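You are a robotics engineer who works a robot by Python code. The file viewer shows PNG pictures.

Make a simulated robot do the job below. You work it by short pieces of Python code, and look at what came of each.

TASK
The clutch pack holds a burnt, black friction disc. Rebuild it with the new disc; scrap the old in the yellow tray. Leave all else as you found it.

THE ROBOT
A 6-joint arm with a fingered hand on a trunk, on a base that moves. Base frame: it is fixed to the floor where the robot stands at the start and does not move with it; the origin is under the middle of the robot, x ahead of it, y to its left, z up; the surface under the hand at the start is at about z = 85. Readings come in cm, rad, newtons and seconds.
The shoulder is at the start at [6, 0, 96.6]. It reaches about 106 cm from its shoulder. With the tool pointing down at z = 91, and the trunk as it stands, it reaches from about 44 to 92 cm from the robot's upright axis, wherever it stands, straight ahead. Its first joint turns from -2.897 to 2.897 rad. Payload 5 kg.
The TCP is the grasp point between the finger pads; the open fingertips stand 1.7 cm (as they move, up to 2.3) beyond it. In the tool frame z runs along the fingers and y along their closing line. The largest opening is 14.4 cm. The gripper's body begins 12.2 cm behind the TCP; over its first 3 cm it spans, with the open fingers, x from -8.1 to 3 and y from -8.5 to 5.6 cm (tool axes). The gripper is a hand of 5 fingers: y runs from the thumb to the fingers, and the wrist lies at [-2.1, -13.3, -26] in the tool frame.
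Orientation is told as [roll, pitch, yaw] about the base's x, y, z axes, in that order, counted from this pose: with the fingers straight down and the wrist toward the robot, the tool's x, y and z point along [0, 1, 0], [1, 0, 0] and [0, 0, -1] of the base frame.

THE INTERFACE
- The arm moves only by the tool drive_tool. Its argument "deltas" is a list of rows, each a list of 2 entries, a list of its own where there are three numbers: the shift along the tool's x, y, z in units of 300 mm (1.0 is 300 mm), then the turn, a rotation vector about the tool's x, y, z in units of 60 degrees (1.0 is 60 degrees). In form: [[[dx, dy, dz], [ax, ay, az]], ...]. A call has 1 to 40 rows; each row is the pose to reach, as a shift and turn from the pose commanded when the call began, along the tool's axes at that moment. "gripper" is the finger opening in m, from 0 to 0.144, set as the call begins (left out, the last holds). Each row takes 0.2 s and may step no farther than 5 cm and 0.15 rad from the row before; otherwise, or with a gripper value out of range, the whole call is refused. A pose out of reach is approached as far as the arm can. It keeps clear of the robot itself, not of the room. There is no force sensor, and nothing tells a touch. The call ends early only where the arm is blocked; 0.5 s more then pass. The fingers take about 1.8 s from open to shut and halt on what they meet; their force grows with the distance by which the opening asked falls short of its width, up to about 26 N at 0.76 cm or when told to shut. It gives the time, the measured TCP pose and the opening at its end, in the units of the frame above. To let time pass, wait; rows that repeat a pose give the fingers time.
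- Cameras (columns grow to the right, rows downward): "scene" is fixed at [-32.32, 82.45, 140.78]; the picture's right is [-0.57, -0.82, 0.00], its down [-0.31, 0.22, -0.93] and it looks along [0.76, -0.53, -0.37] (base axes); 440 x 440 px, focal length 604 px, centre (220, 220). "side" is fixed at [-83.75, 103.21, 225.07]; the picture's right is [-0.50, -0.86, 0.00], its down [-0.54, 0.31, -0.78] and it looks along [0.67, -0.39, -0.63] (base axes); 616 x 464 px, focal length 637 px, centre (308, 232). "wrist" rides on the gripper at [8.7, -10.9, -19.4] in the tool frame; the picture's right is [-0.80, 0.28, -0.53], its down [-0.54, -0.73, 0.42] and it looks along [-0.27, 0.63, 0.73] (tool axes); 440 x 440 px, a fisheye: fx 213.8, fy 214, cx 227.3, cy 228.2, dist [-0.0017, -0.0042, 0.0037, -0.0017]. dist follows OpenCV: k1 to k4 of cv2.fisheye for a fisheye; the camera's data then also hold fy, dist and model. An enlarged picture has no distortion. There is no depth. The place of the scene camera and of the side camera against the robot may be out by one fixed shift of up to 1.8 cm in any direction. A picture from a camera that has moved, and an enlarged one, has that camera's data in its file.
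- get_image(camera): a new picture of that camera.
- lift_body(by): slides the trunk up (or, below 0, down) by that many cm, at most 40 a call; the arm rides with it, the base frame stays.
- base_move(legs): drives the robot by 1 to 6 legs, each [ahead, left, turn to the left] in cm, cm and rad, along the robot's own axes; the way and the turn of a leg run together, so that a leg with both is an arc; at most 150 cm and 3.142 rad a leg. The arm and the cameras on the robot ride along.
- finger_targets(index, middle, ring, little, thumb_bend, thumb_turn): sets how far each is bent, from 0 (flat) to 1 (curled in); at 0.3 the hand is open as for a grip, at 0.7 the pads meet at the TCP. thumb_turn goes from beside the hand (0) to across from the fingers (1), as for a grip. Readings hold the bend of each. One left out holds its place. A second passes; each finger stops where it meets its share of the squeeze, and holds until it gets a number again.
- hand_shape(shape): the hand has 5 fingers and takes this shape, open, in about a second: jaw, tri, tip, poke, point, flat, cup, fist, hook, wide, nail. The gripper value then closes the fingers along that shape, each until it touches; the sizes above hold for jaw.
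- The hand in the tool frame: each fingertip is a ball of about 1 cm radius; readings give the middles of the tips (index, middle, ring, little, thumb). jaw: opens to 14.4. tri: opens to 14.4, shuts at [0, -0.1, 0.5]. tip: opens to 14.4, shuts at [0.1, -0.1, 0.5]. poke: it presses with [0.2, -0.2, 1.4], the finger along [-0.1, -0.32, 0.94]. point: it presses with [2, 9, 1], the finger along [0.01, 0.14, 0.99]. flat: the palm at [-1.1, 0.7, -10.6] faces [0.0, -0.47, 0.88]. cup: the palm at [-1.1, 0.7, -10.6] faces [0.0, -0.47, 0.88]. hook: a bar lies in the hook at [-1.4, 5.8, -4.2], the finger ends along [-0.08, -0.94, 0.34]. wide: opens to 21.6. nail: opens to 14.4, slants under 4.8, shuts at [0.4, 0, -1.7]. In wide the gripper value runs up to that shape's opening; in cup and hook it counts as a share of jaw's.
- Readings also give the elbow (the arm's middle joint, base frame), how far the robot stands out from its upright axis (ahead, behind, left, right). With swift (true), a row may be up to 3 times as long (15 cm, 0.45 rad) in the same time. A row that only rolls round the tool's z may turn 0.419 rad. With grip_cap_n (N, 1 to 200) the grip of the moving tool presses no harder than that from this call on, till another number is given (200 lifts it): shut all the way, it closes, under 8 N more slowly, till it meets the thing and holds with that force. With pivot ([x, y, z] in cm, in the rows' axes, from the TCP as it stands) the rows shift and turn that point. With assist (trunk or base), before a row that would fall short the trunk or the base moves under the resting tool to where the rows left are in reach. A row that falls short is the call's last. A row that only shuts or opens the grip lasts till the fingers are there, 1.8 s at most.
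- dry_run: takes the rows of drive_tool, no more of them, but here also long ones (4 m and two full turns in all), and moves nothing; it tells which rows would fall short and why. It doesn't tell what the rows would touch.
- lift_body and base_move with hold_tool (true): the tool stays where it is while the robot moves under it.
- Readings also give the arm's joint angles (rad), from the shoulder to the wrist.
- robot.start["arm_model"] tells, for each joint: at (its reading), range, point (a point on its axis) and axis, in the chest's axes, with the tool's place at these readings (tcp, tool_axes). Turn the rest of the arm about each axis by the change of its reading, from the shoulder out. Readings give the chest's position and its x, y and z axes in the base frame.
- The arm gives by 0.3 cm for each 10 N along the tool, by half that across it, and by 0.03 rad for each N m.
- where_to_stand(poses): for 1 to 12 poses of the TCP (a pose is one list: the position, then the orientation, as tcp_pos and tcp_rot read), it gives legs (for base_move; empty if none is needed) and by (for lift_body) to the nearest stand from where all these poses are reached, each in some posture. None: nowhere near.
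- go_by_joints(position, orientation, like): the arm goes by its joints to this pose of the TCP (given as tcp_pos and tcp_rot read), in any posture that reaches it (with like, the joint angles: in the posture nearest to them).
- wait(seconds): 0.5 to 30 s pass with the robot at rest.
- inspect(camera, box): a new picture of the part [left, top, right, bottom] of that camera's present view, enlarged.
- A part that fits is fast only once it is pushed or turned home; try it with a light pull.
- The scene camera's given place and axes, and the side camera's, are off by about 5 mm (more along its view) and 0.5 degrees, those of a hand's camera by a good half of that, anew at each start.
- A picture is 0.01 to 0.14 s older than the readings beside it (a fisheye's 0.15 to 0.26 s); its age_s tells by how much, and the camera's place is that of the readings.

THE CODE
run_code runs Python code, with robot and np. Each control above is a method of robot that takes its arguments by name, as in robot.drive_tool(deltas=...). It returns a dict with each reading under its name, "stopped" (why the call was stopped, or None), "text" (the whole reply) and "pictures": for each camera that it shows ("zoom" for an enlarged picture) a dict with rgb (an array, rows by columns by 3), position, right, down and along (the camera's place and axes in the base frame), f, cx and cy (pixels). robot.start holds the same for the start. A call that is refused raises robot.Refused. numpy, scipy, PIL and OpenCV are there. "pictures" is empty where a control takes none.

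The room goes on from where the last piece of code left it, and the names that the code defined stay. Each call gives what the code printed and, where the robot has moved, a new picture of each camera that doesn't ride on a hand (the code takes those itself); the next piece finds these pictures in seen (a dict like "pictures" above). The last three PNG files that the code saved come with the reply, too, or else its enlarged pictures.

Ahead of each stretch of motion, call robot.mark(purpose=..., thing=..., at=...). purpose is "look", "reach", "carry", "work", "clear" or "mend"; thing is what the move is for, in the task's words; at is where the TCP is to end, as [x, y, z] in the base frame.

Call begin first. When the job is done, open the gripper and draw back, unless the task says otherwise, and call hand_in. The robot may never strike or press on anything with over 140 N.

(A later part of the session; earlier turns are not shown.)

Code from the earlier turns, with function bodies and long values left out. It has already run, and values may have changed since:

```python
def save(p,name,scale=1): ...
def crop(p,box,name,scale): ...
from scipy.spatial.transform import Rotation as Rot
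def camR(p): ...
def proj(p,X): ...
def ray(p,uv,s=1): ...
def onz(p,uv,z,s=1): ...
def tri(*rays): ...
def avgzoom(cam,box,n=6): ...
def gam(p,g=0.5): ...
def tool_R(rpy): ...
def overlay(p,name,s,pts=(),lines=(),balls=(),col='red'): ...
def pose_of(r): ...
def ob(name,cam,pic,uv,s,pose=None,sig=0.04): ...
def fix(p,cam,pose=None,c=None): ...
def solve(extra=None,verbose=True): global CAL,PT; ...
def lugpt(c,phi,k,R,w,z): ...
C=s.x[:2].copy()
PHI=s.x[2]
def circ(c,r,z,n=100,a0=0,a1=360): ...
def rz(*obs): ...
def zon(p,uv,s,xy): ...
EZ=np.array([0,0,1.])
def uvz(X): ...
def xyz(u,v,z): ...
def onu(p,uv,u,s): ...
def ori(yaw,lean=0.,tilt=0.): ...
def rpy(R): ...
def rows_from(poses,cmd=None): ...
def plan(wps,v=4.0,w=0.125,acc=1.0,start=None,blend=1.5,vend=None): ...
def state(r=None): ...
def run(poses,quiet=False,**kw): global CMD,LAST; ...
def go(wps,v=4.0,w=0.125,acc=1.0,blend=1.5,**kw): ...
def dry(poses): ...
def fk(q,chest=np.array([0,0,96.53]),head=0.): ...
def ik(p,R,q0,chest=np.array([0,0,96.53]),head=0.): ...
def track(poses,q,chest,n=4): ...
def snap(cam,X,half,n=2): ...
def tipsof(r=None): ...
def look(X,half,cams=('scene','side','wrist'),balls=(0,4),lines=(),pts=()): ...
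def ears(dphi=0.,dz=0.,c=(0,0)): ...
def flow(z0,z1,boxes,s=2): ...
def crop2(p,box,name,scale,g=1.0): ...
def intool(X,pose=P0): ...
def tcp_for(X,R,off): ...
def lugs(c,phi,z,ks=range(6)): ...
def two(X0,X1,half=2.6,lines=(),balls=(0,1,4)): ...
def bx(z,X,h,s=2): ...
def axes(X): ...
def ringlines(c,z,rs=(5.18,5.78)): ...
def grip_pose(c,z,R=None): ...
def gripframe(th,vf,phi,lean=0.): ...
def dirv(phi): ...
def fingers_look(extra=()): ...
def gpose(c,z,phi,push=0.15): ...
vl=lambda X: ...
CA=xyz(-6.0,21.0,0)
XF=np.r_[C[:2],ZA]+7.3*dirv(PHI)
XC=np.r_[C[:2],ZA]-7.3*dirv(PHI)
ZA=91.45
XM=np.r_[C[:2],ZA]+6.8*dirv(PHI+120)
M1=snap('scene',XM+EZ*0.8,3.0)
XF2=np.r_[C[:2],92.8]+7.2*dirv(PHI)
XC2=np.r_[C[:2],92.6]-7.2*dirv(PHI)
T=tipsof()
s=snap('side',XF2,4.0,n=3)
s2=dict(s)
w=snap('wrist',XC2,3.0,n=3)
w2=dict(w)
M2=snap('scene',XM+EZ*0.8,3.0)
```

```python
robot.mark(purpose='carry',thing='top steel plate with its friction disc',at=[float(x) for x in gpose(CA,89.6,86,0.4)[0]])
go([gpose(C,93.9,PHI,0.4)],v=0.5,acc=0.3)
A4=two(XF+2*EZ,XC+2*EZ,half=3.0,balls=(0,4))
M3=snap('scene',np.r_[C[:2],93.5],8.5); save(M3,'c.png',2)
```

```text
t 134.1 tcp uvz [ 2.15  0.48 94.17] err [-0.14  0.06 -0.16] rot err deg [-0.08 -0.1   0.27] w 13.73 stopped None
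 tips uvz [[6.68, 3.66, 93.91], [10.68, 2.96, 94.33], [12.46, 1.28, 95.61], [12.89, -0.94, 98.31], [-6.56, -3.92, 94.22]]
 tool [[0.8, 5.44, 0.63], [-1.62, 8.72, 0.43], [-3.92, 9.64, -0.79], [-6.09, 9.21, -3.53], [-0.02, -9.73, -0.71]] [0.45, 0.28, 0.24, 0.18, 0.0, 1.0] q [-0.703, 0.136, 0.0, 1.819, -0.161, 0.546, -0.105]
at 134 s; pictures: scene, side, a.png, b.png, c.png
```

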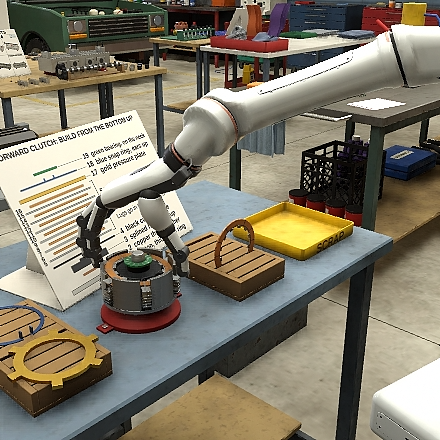

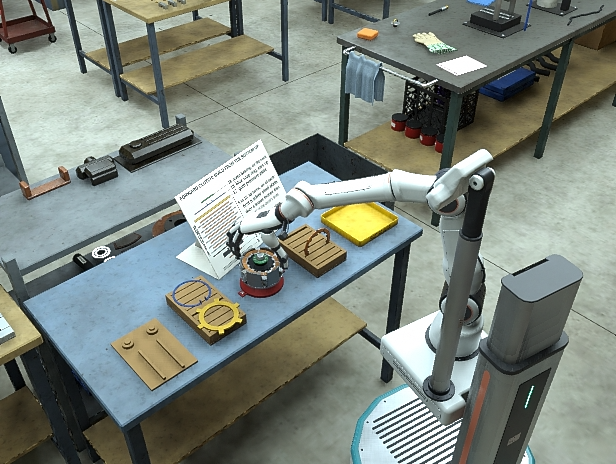

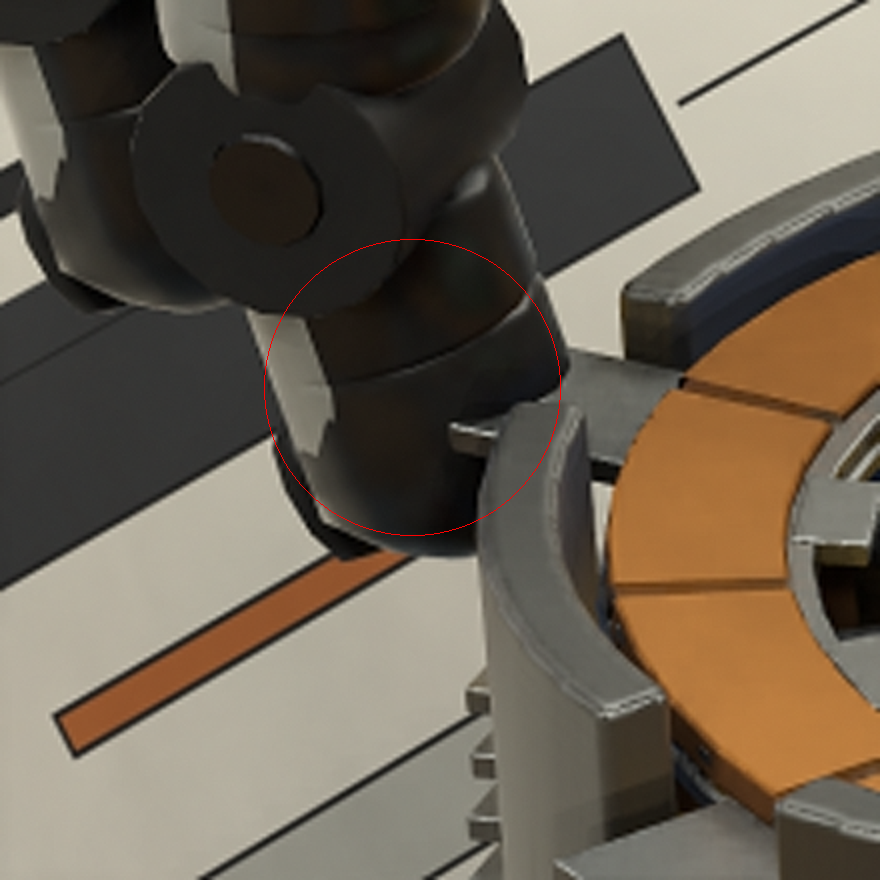

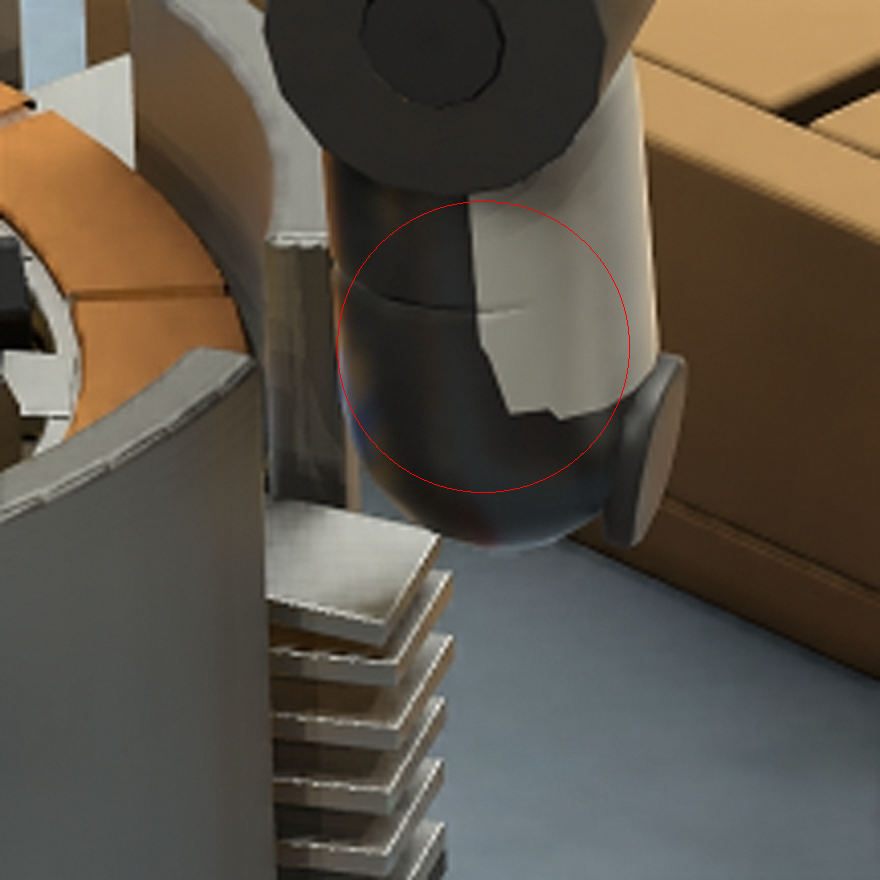

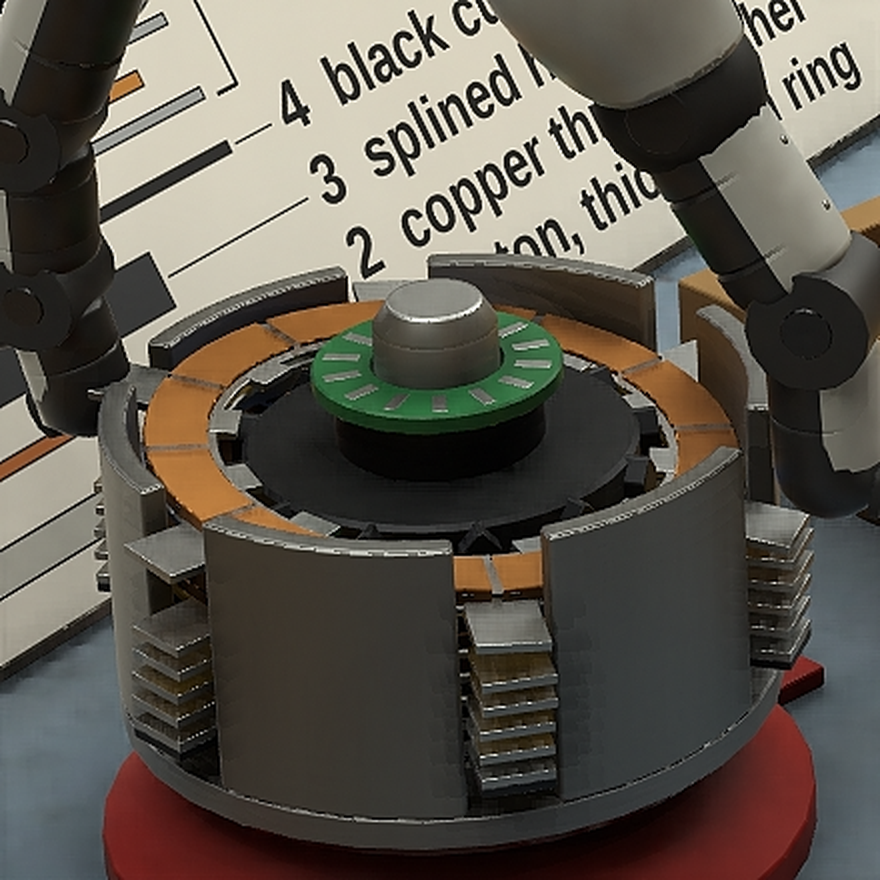

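```python
def gp2(c,zi,zt,phi,push):
    "zi, zt: real heights of the index and thumb ball centres"
    zc=(zi+zt)/2-0.01; p,R=gpose(c,zc,phi,push); o=np.r_[c[:2],zc]
    Q=Rot.from_rotvec(np.cross(dirv(phi),EZ)*(zi-zt+0.22)/15.5).as_matrix()
    return o+Q@(p-o),Q@R
robot.mark(purpose='mend',thing='top steel plate with its friction disc',at=[float(x) for x in gp2(C,92.55,92.42,PHI,0.4)[0]])
go([gp2(C,92.85,92.75,PHI,0.15),gp2(C,92.52,92.40,PHI,0.2),gp2(C,92.52,92.40,PHI,0.38)],v=0.5,acc=0.3,blend=0.05)
A3=two(XF+0.5*EZ,XC+0.5*EZ,half=3.0,balls=(0,4))
M2=snap('scene',XM+EZ*0.8,3.0); save(M2,'c.png',2)
```

```text
t 135.5 tcp uvz [ 1.88  0.56 92.88] err [ 0.11 -0.03 -0.28] rot err deg [-0.04 -0.78  0.18] w 13.91 stopped None
 tips uvz [[6.55, 3.82, 92.6], [10.4, 3.05, 93.13], [12.18, 1.36, 94.4], [12.59, -0.89, 97.08], [-6.89, -3.95, 92.7]]
 tool [[0.8, 5.6, 0.73], [-1.62, 8.72, 0.43], [-3.92, 9.64, -0.79], [-6.09, 9.21, -3.53], [-0.07, -9.85, -0.6]] [0.44, 0.28, 0.24, 0.18, 0.0, 1.0] q [-0.703, 0.141, 0.0, 1.854, -0.138, 0.485, -0.093]
at 135 s; pictures: scene, side, a.png, b.png, c.png
```

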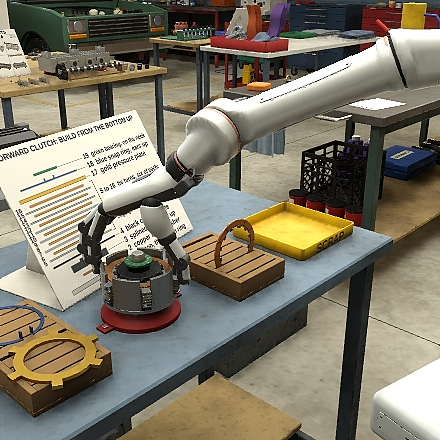

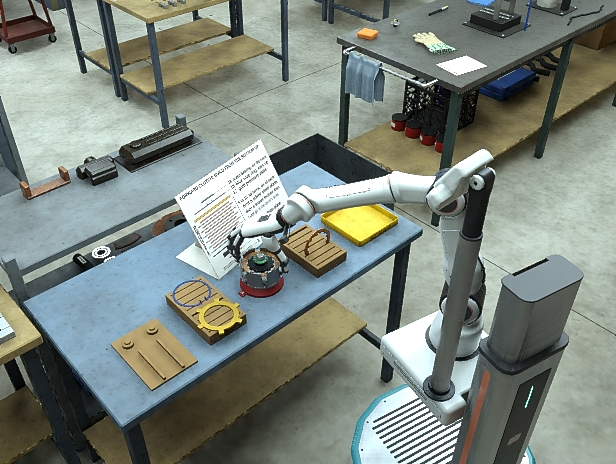

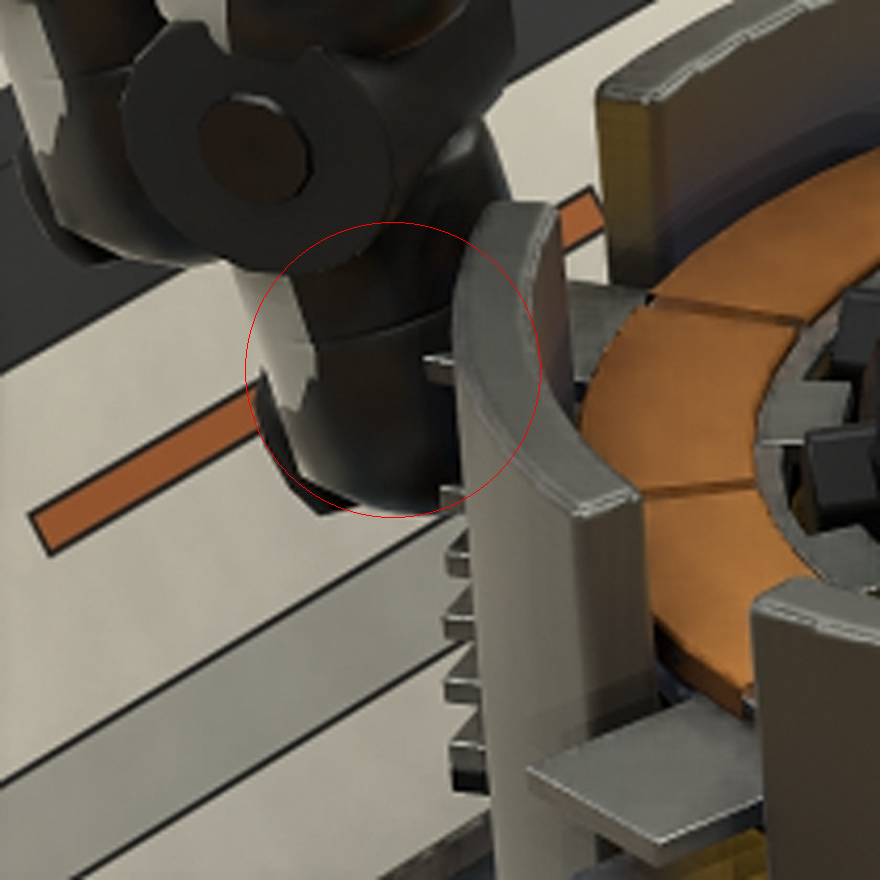

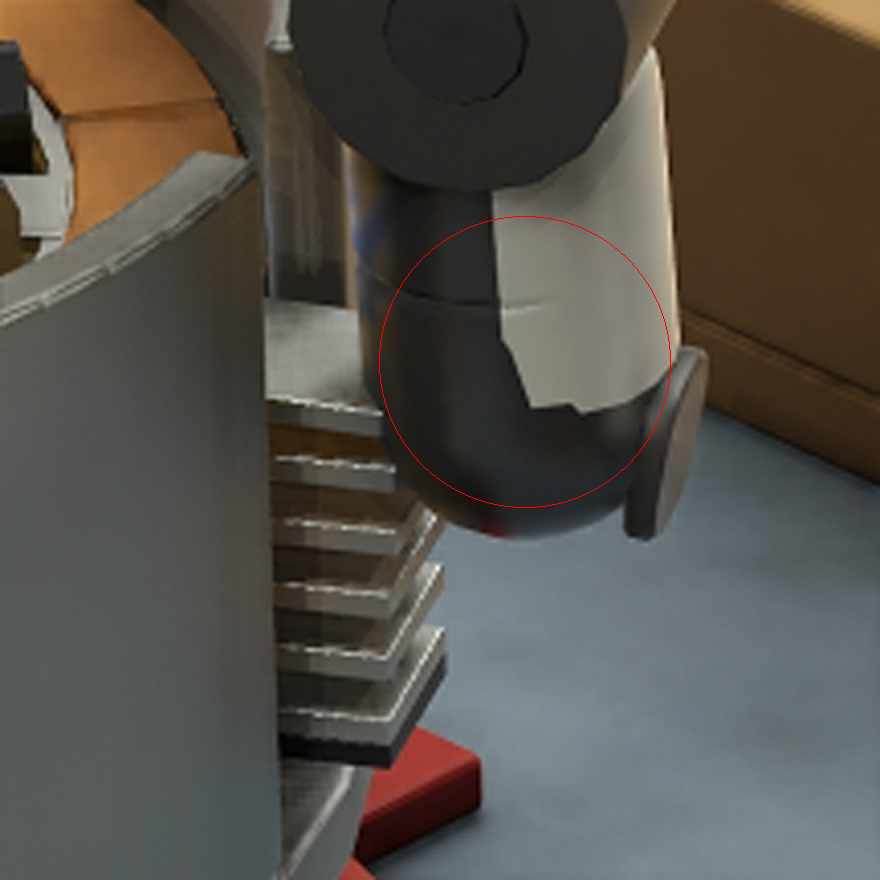

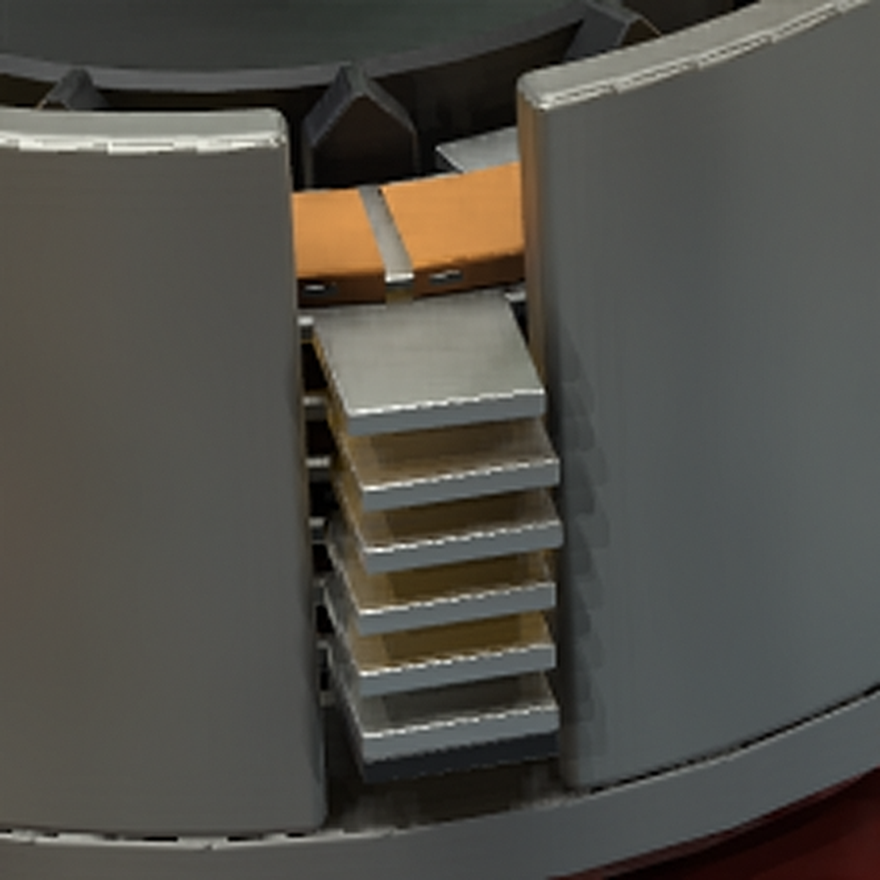

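```python
robot.mark(purpose='carry',thing='top steel plate with its friction disc',at=[float(x) for x in gpose(CA,89.6,86,0.4)[0]])
go([gp2(C,93.82,93.70,PHI,0.38)],v=0.5,acc=0.3)
A4=two(XF+2*EZ,XC+2*EZ,half=3.0,balls=(0,4))
M3=snap('scene',np.r_[C[:2],93.5],8.5); save(M3,'c.png',2)
```

```text
t 136.7 tcp uvz [ 1.97  0.52 93.96] err [ 0.01  0.01 -0.06] rot err deg [-0.02 -0.44  0.37] w 13.69 stopped None
 tips uvz [[6.57, 3.69, 93.68], [10.5, 2.98, 94.26], [12.26, 1.28, 95.54], [12.65, -0.96, 98.22], [-6.72, -3.86, 93.76]]
 tool [[0.77, 5.48, 0.75], [-1.62, 8.72, 0.43], [-3.92, 9.64, -0.79], [-6.09, 9.21, -3.53], [-0.02, -9.72, -0.62]] [0.45, 0.28, 0.24, 0.18, 0.0, 1.0] q [-0.703, 0.129, 0.0, 1.84, -0.147, 0.511, -0.098]
at 137 s; pictures: scene, side, a.png, b.png, c.png
```

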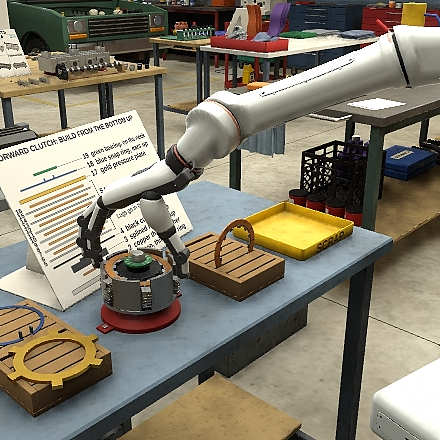

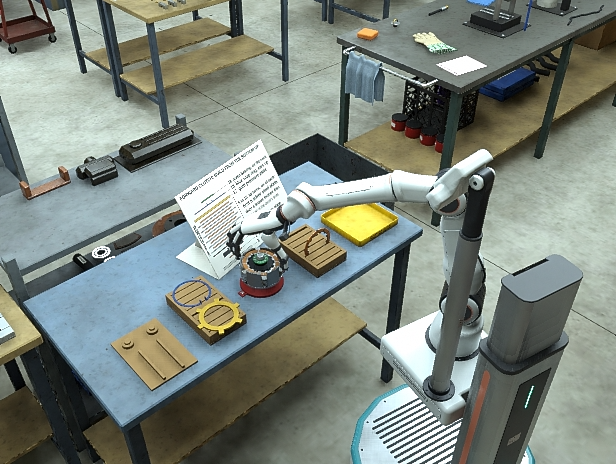

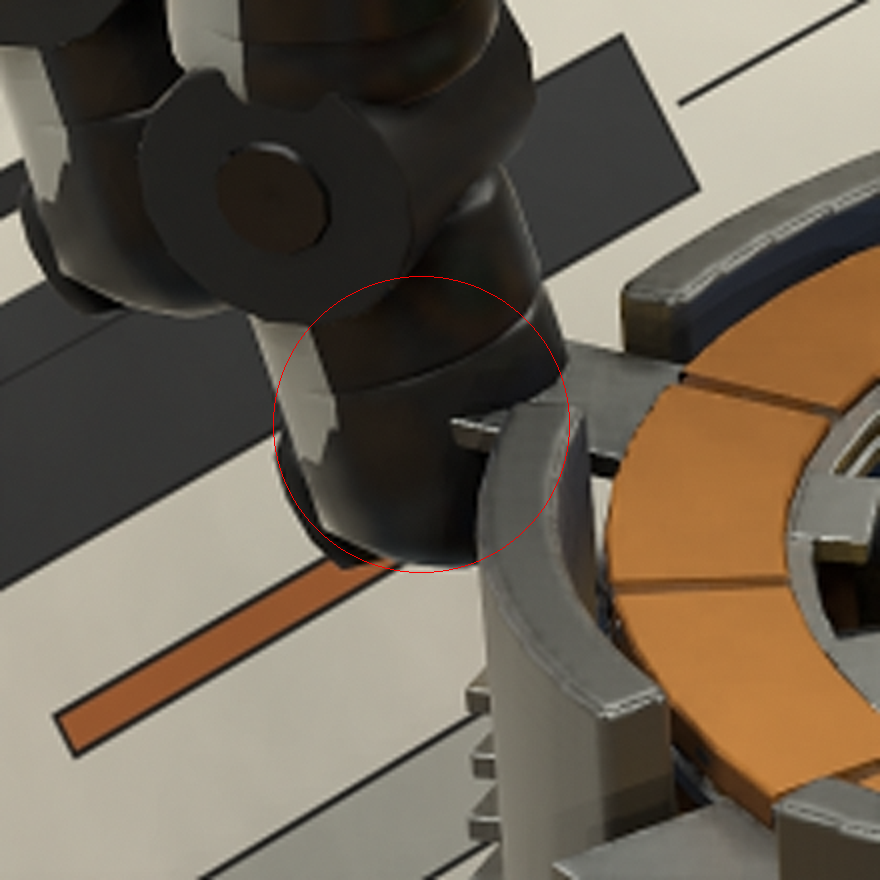

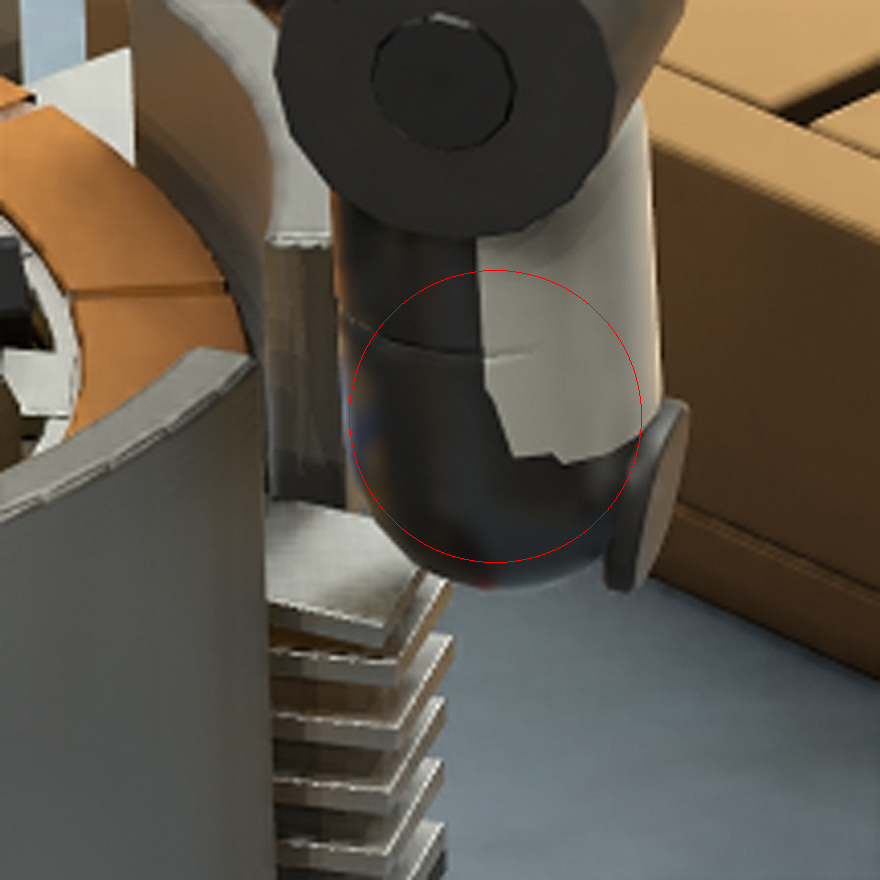

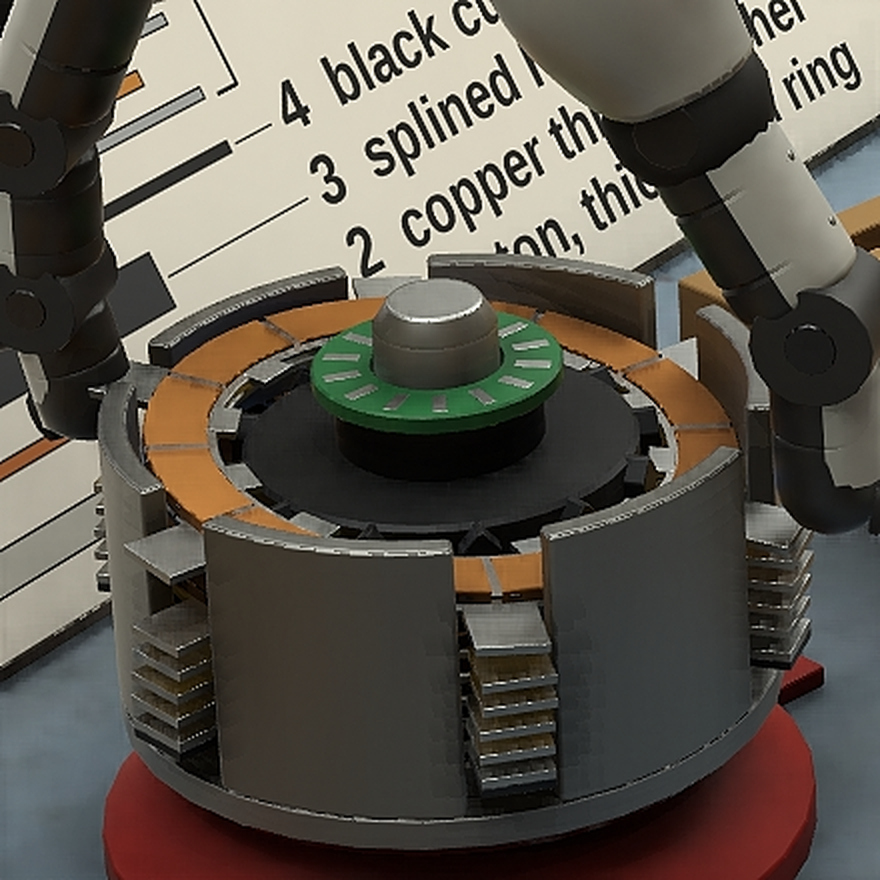

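```python
robot.mark(purpose='mend',thing='top steel plate with its friction disc',at=[float(x) for x in gp2(C,92.45,92.0,PHI,0.38)[0]])
go([gp2(C,93.2,92.9,PHI,0.0),gp2(C,92.42,91.97,PHI,0.0),gp2(C,92.42,91.97,PHI,0.38)],v=0.5,acc=0.3,blend=0.05)
A3=two(XF+0.5*EZ,XC+0.5*EZ,half=3.0,balls=(0,4))
M2=snap('scene',XM+EZ*0.8,3.0); save(M2,'c.png',2)
```

```text
t 138.4 tcp uvz [ 2.02  0.53 92.58] err [-0.03  0.   -0.2 ] rot err deg [-0.26 -0.2  -0.11] w 13.85 stopped None
 tips uvz [[6.58, 3.73, 92.46], [10.52, 3.06, 93.11], [12.26, 1.36, 94.4], [12.61, -0.93, 97.06], [-6.64, -3.91, 92.12]]
 tool [[0.77, 5.47, 0.74], [-1.62, 8.72, 0.43], [-3.92, 9.64, -0.79], [-6.09, 9.21, -3.53], [-0.02, -9.72, -0.62]] [0.44, 0.28, 0.24, 0.18, 0.0, 1.0] q [-0.7, 0.131, 0.0, 1.885, -0.105, 0.428, -0.101]
at 138 s; pictures: scene, side, a.png, b.png, c.png
```

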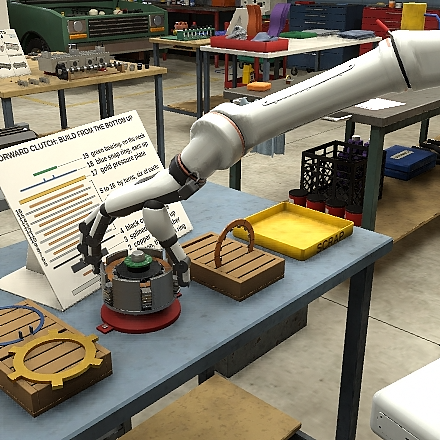

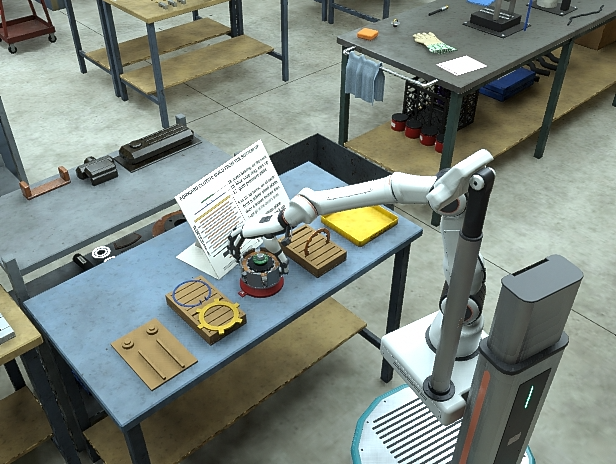

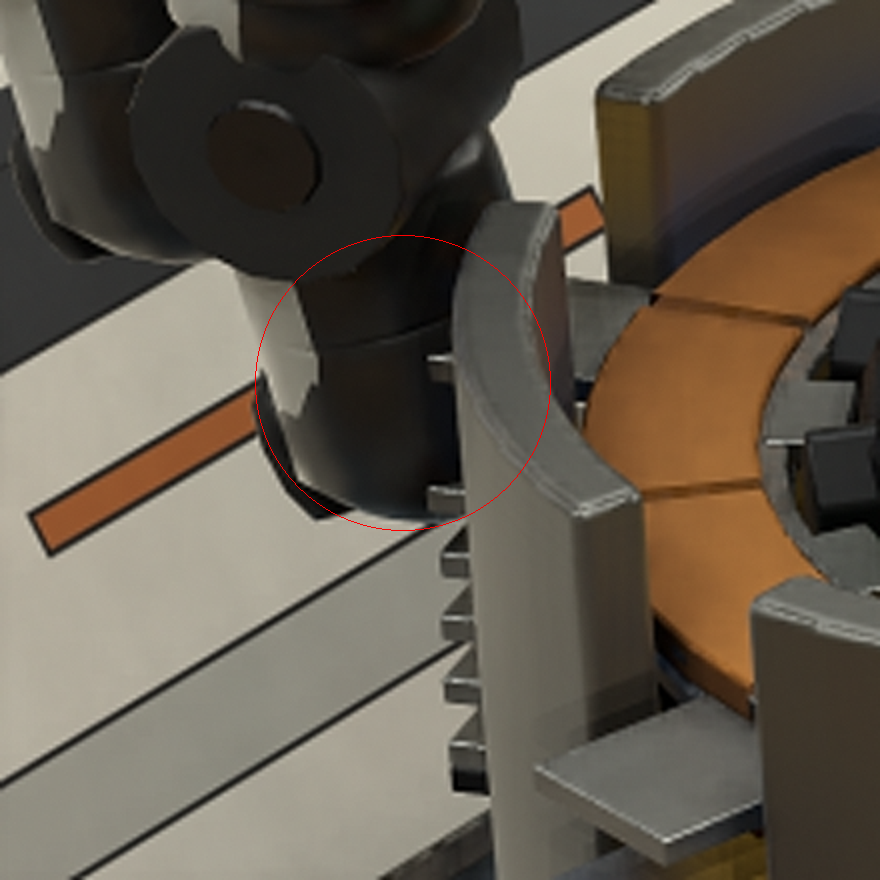

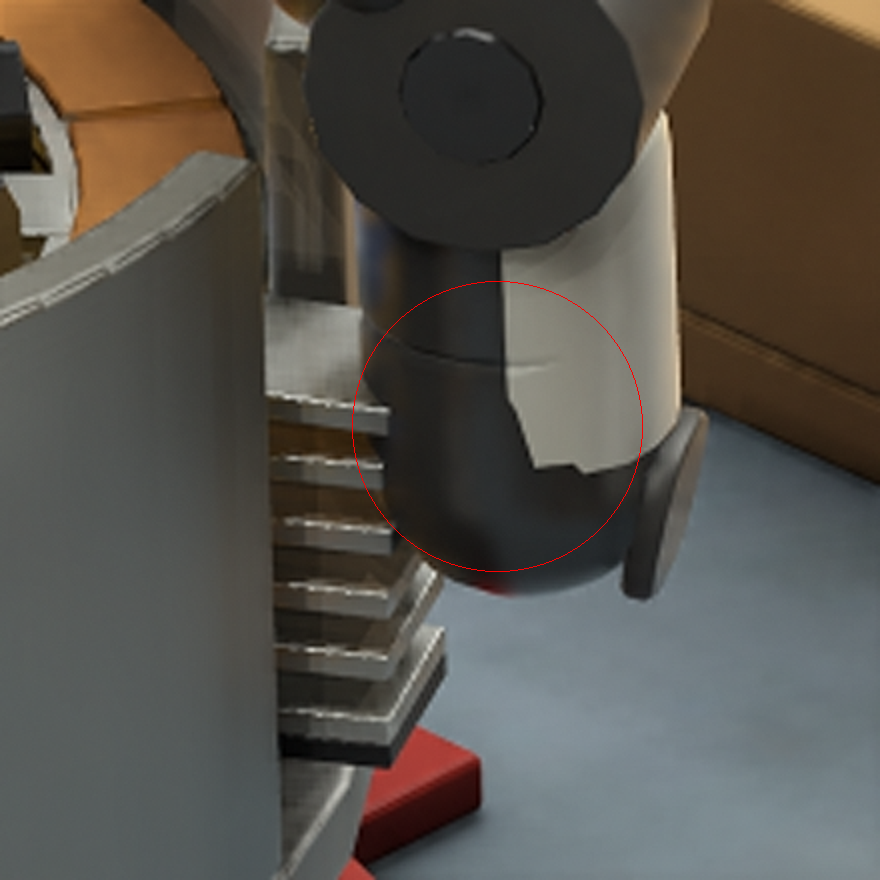

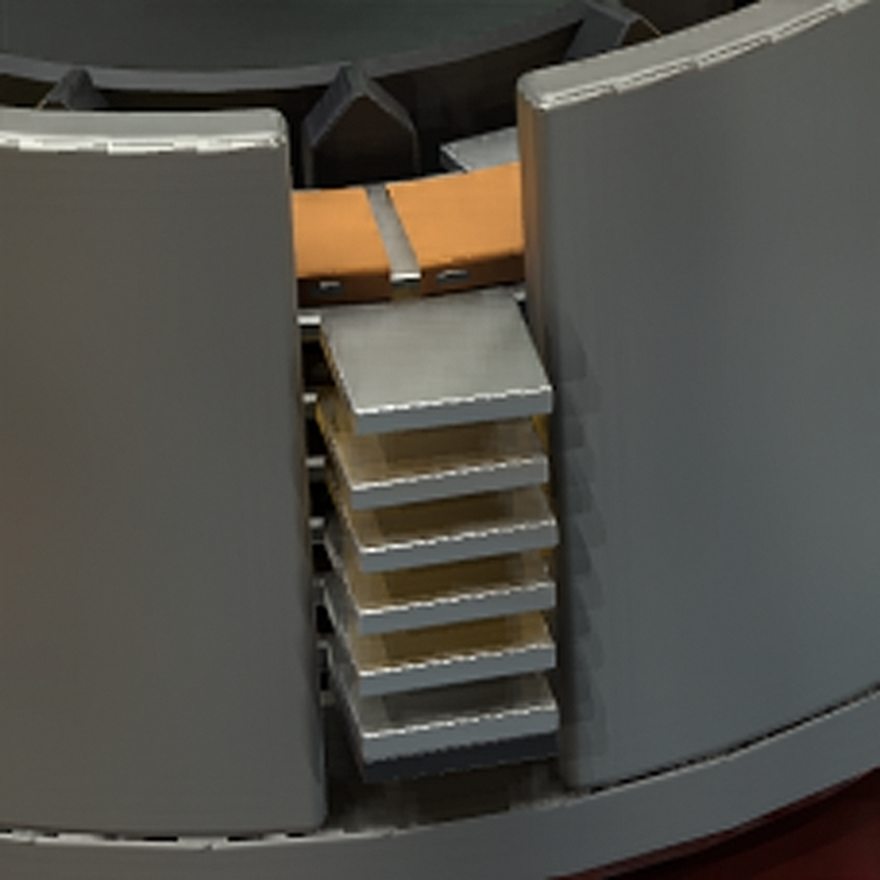

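```python
robot.mark(purpose='carry',thing='top steel plate with its friction disc',at=[float(x) for x in gpose(CA,89.6,86,0.4)[0]])
go([gp2(C,92.5,92.05,PHI,0.48),gp2(C,93.72,93.27,PHI,0.48)],v=0.5,acc=0.3,blend=0.05)
A4=two(XF+2*EZ,XC+2*EZ,half=3.0,balls=(0,4))
M3=snap('scene',np.r_[C[:2],93.5],8.5); save(M3,'c.png',2)
```

```text
t 139.4 tcp uvz [ 2.06  0.58 93.82] err [ 0.01  0.01 -0.14] rot err deg [-0.23 -0.12 -0.11] w 13.76 stopped None
 tips uvz [[6.62, 3.78, 93.7], [10.56, 3.1, 94.36], [12.3, 1.4, 95.66], [12.64, -0.89, 98.31], [-6.7, -3.87, 93.29]]
 tool [[0.77, 5.47, 0.74], [-1.62, 8.72, 0.43], [-3.92, 9.64, -0.79], [-6.09, 9.21, -3.53], [0.03, -9.82, -0.57]] [0.45, 0.28, 0.24, 0.18, 0.0, 1.0] q [-0.702, 0.119, 0.0, 1.868, -0.115, 0.457, -0.106]
at 139 s; pictures: scene, side, a.png, b.png, c.png
```

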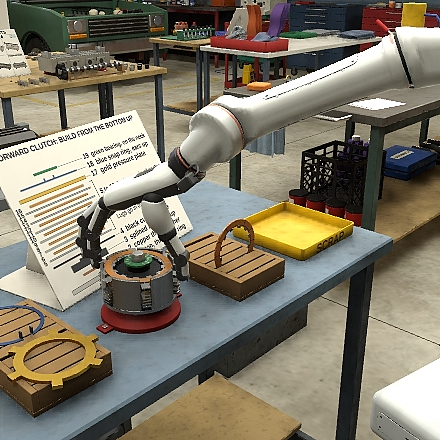

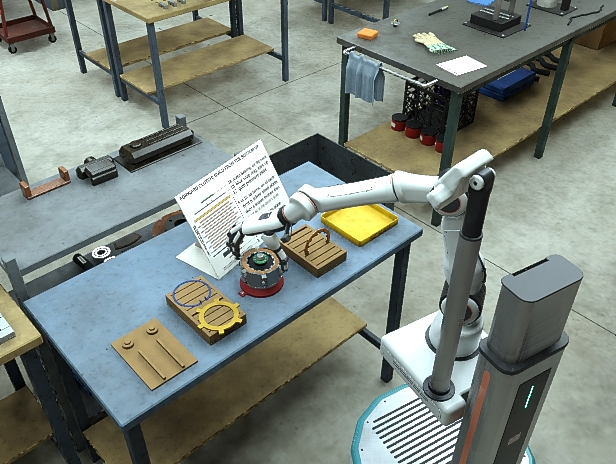

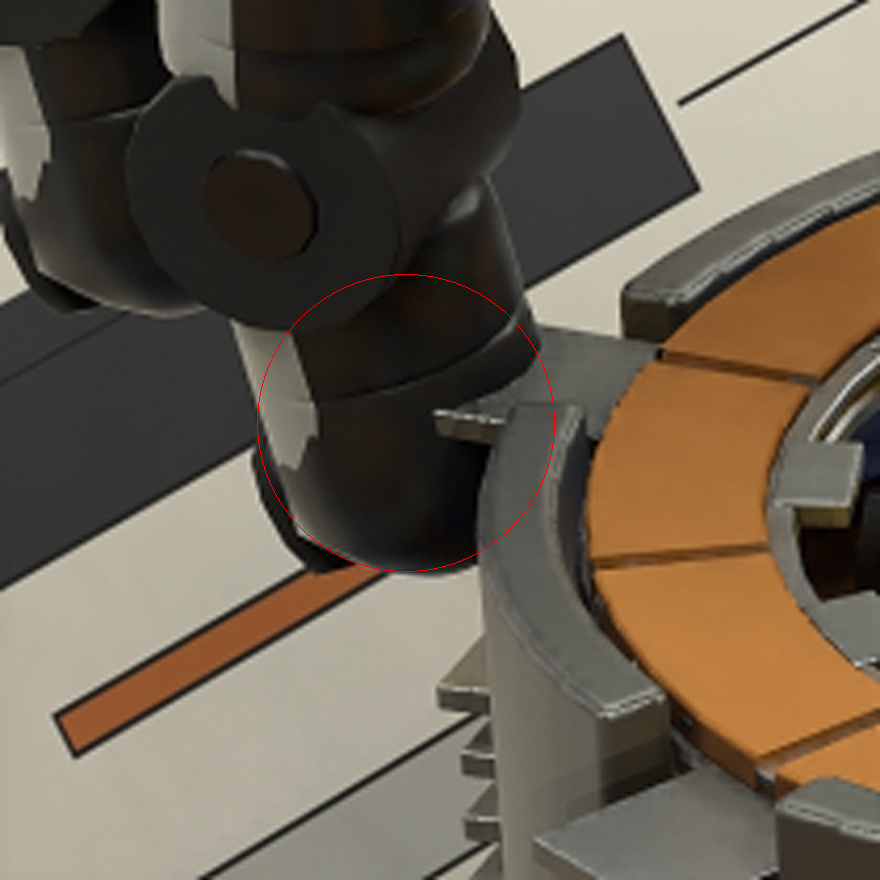

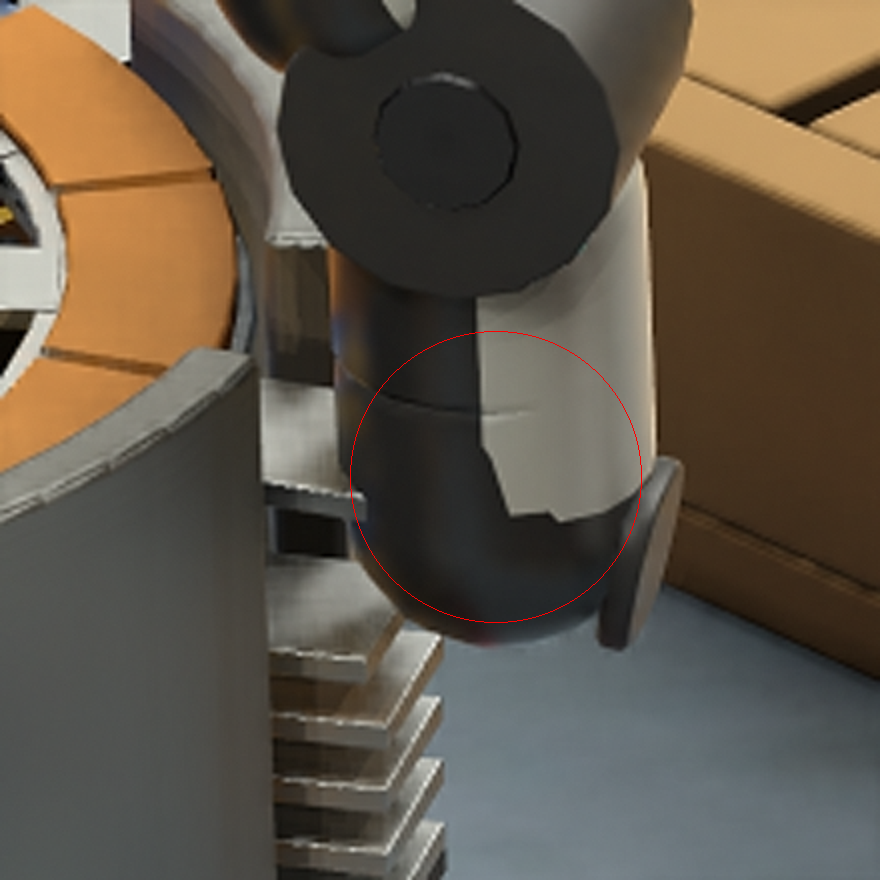

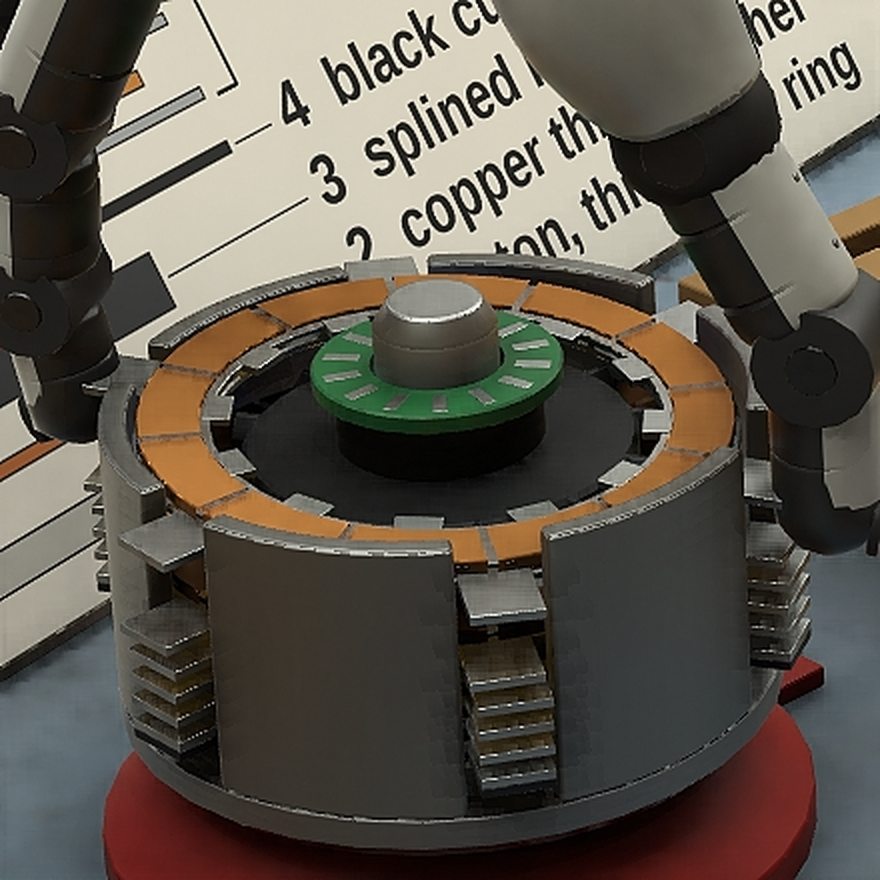

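```python
robot.mark(purpose='mend',thing='top steel plate with its friction disc',at=[float(x) for x in gp2(C,92.45,91.92,PHI,0.36)[0]])
go([gp2(C,93.2,92.7,PHI,0.36),gp2(C,92.42,91.88,PHI,0.3)],v=0.5,acc=0.3,blend=0.05,quiet=True)
LAST=robot.finger_targets(index=0.38); state()
A3=two(XF+0.5*EZ,XC+0.5*EZ,half=3.0,balls=(0,4))
M2=snap('scene',np.r_[C[:2],93.5],8.5); save(M2,'c.png',2)
```

```text
t 141.5 tcp uvz [ 1.94  0.48 92.49] err [-0.03  0.02 -0.15] rot err deg [-0.14 -0.38 -0.06] w 15.03 stopped None
 tips uvz [[7.65, 4.22, 92.63], [10.44, 2.99, 93.03], [12.19, 1.29, 94.33], [12.53, -1.0, 96.99], [-6.67, -3.94, 92.02]]
 tool [[0.74, 6.75, 0.63], [-1.62, 8.72, 0.43], [-3.92, 9.64, -0.79], [-6.09, 9.21, -3.53], [-0.02, -9.67, -0.62]] [0.38, 0.28, 0.24, 0.18, 0.0, 1.0] q [-0.702, 0.126, 0.0, 1.892, -0.106, 0.421, -0.094]
at 142 s; pictures: scene, side, a.png, b.png, c.png
```

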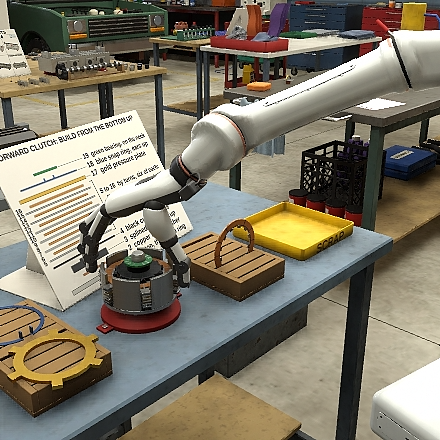

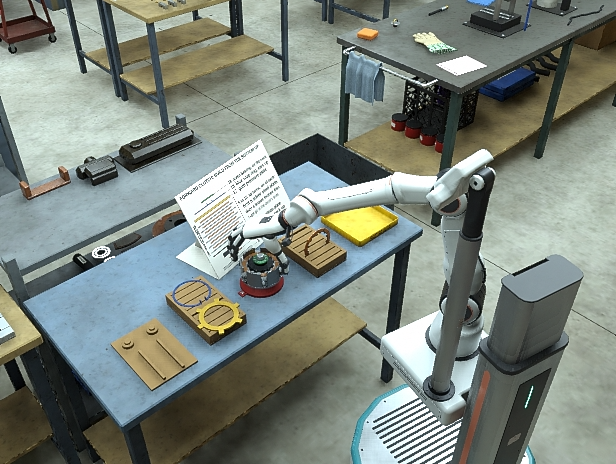

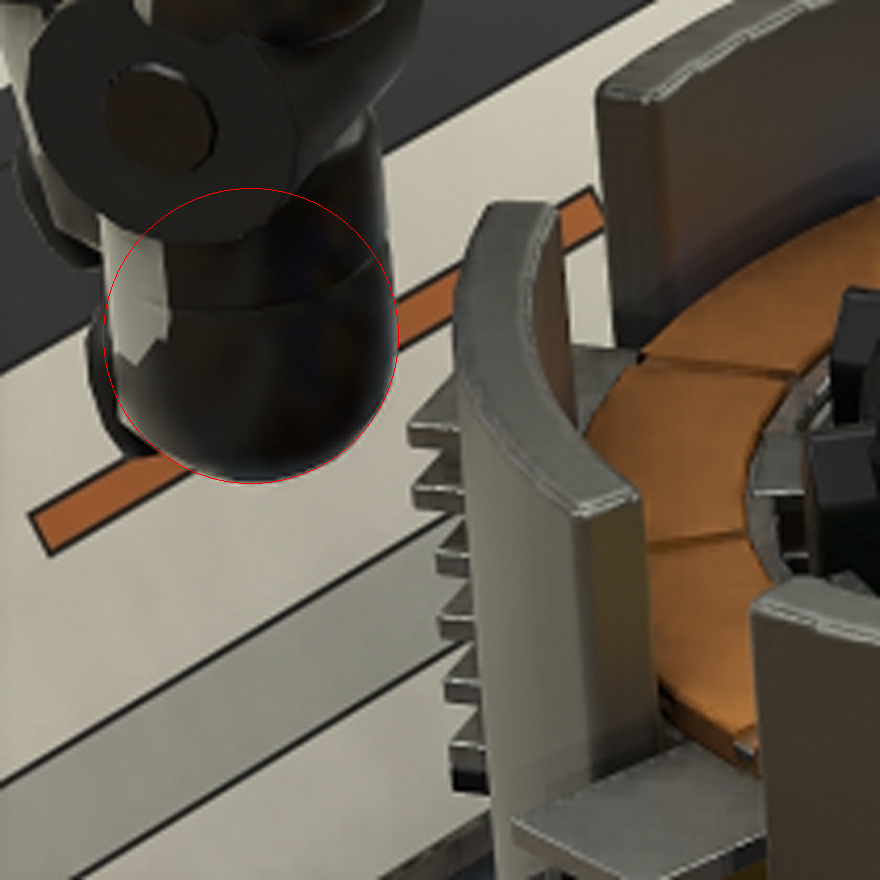

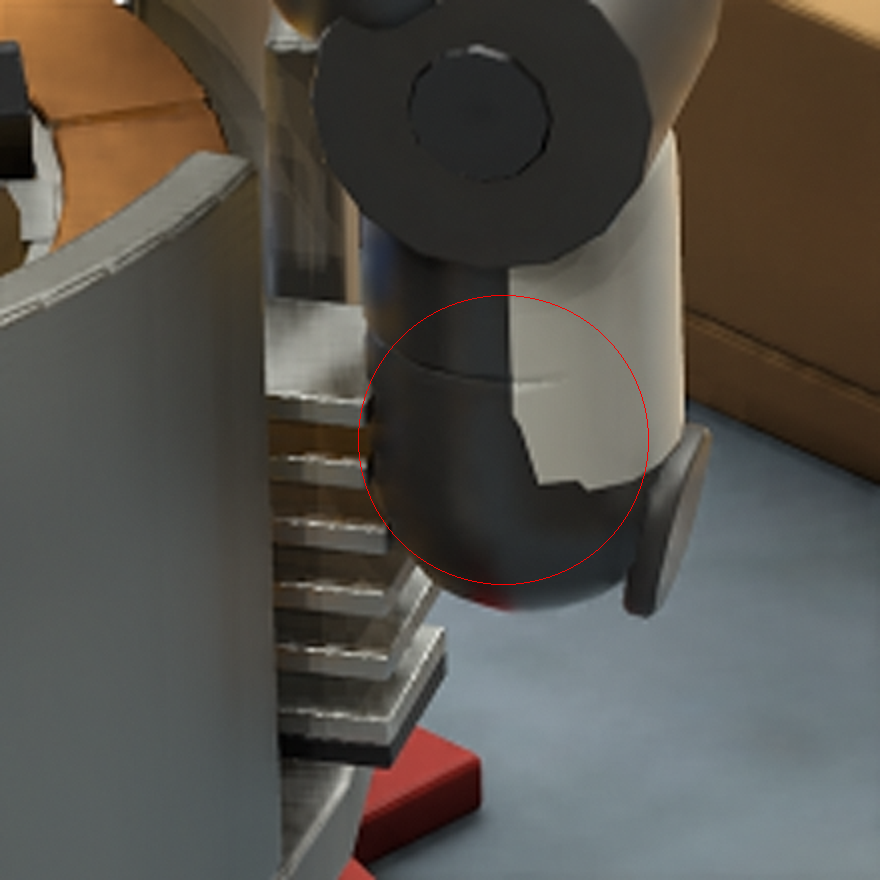

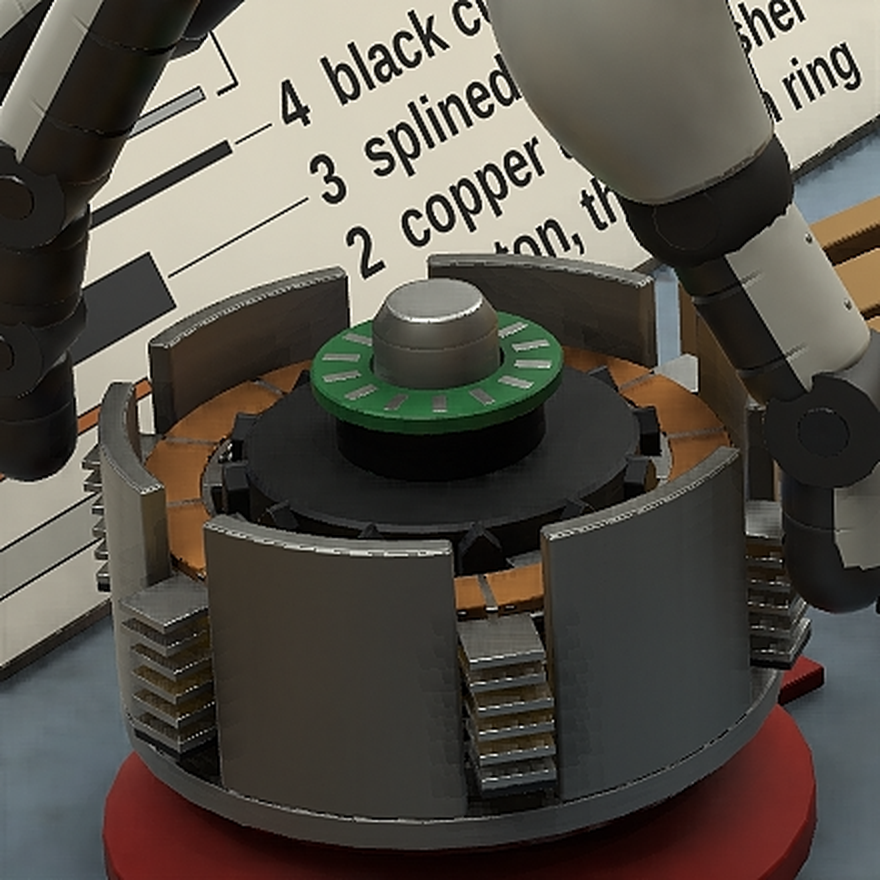

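```python
FSHUT=dict(index=0.52)
LAST=robot.finger_targets(**FSHUT); state()
import time
_=snap('scene',XF,3.0,n=1); time.sleep(1.0)
A3=two(XF+0.5*EZ,XC+0.5*EZ,half=3.0,balls=(0,4))
M2=snap('scene',XM+EZ*0.8,3.0); save(M2,'c.png',2)
```

```text
t 142.5 tcp uvz [ 2.02  0.64 92.73] err [-0.11 -0.14 -0.39] rot err deg [-0.2  -0.02 -0.05] w 13.75 stopped None
 tips uvz [[6.44, 3.99, 92.68], [10.52, 3.15, 93.33], [12.25, 1.44, 94.64], [12.57, -0.85, 97.29], [-6.71, -3.75, 92.16]]
 tool [[0.98, 5.42, 0.7], [-1.62, 8.72, 0.43], [-3.92, 9.64, -0.79], [-6.09, 9.21, -3.53], [0.06, -9.77, -0.59]] [0.45, 0.28, 0.24, 0.18, 0.0, 1.0] q [-0.702, 0.126, 0.0, 1.89, -0.106, 0.417, -0.093]
at 143 s; pictures: scene, side, a.png, b.png, c.png
```

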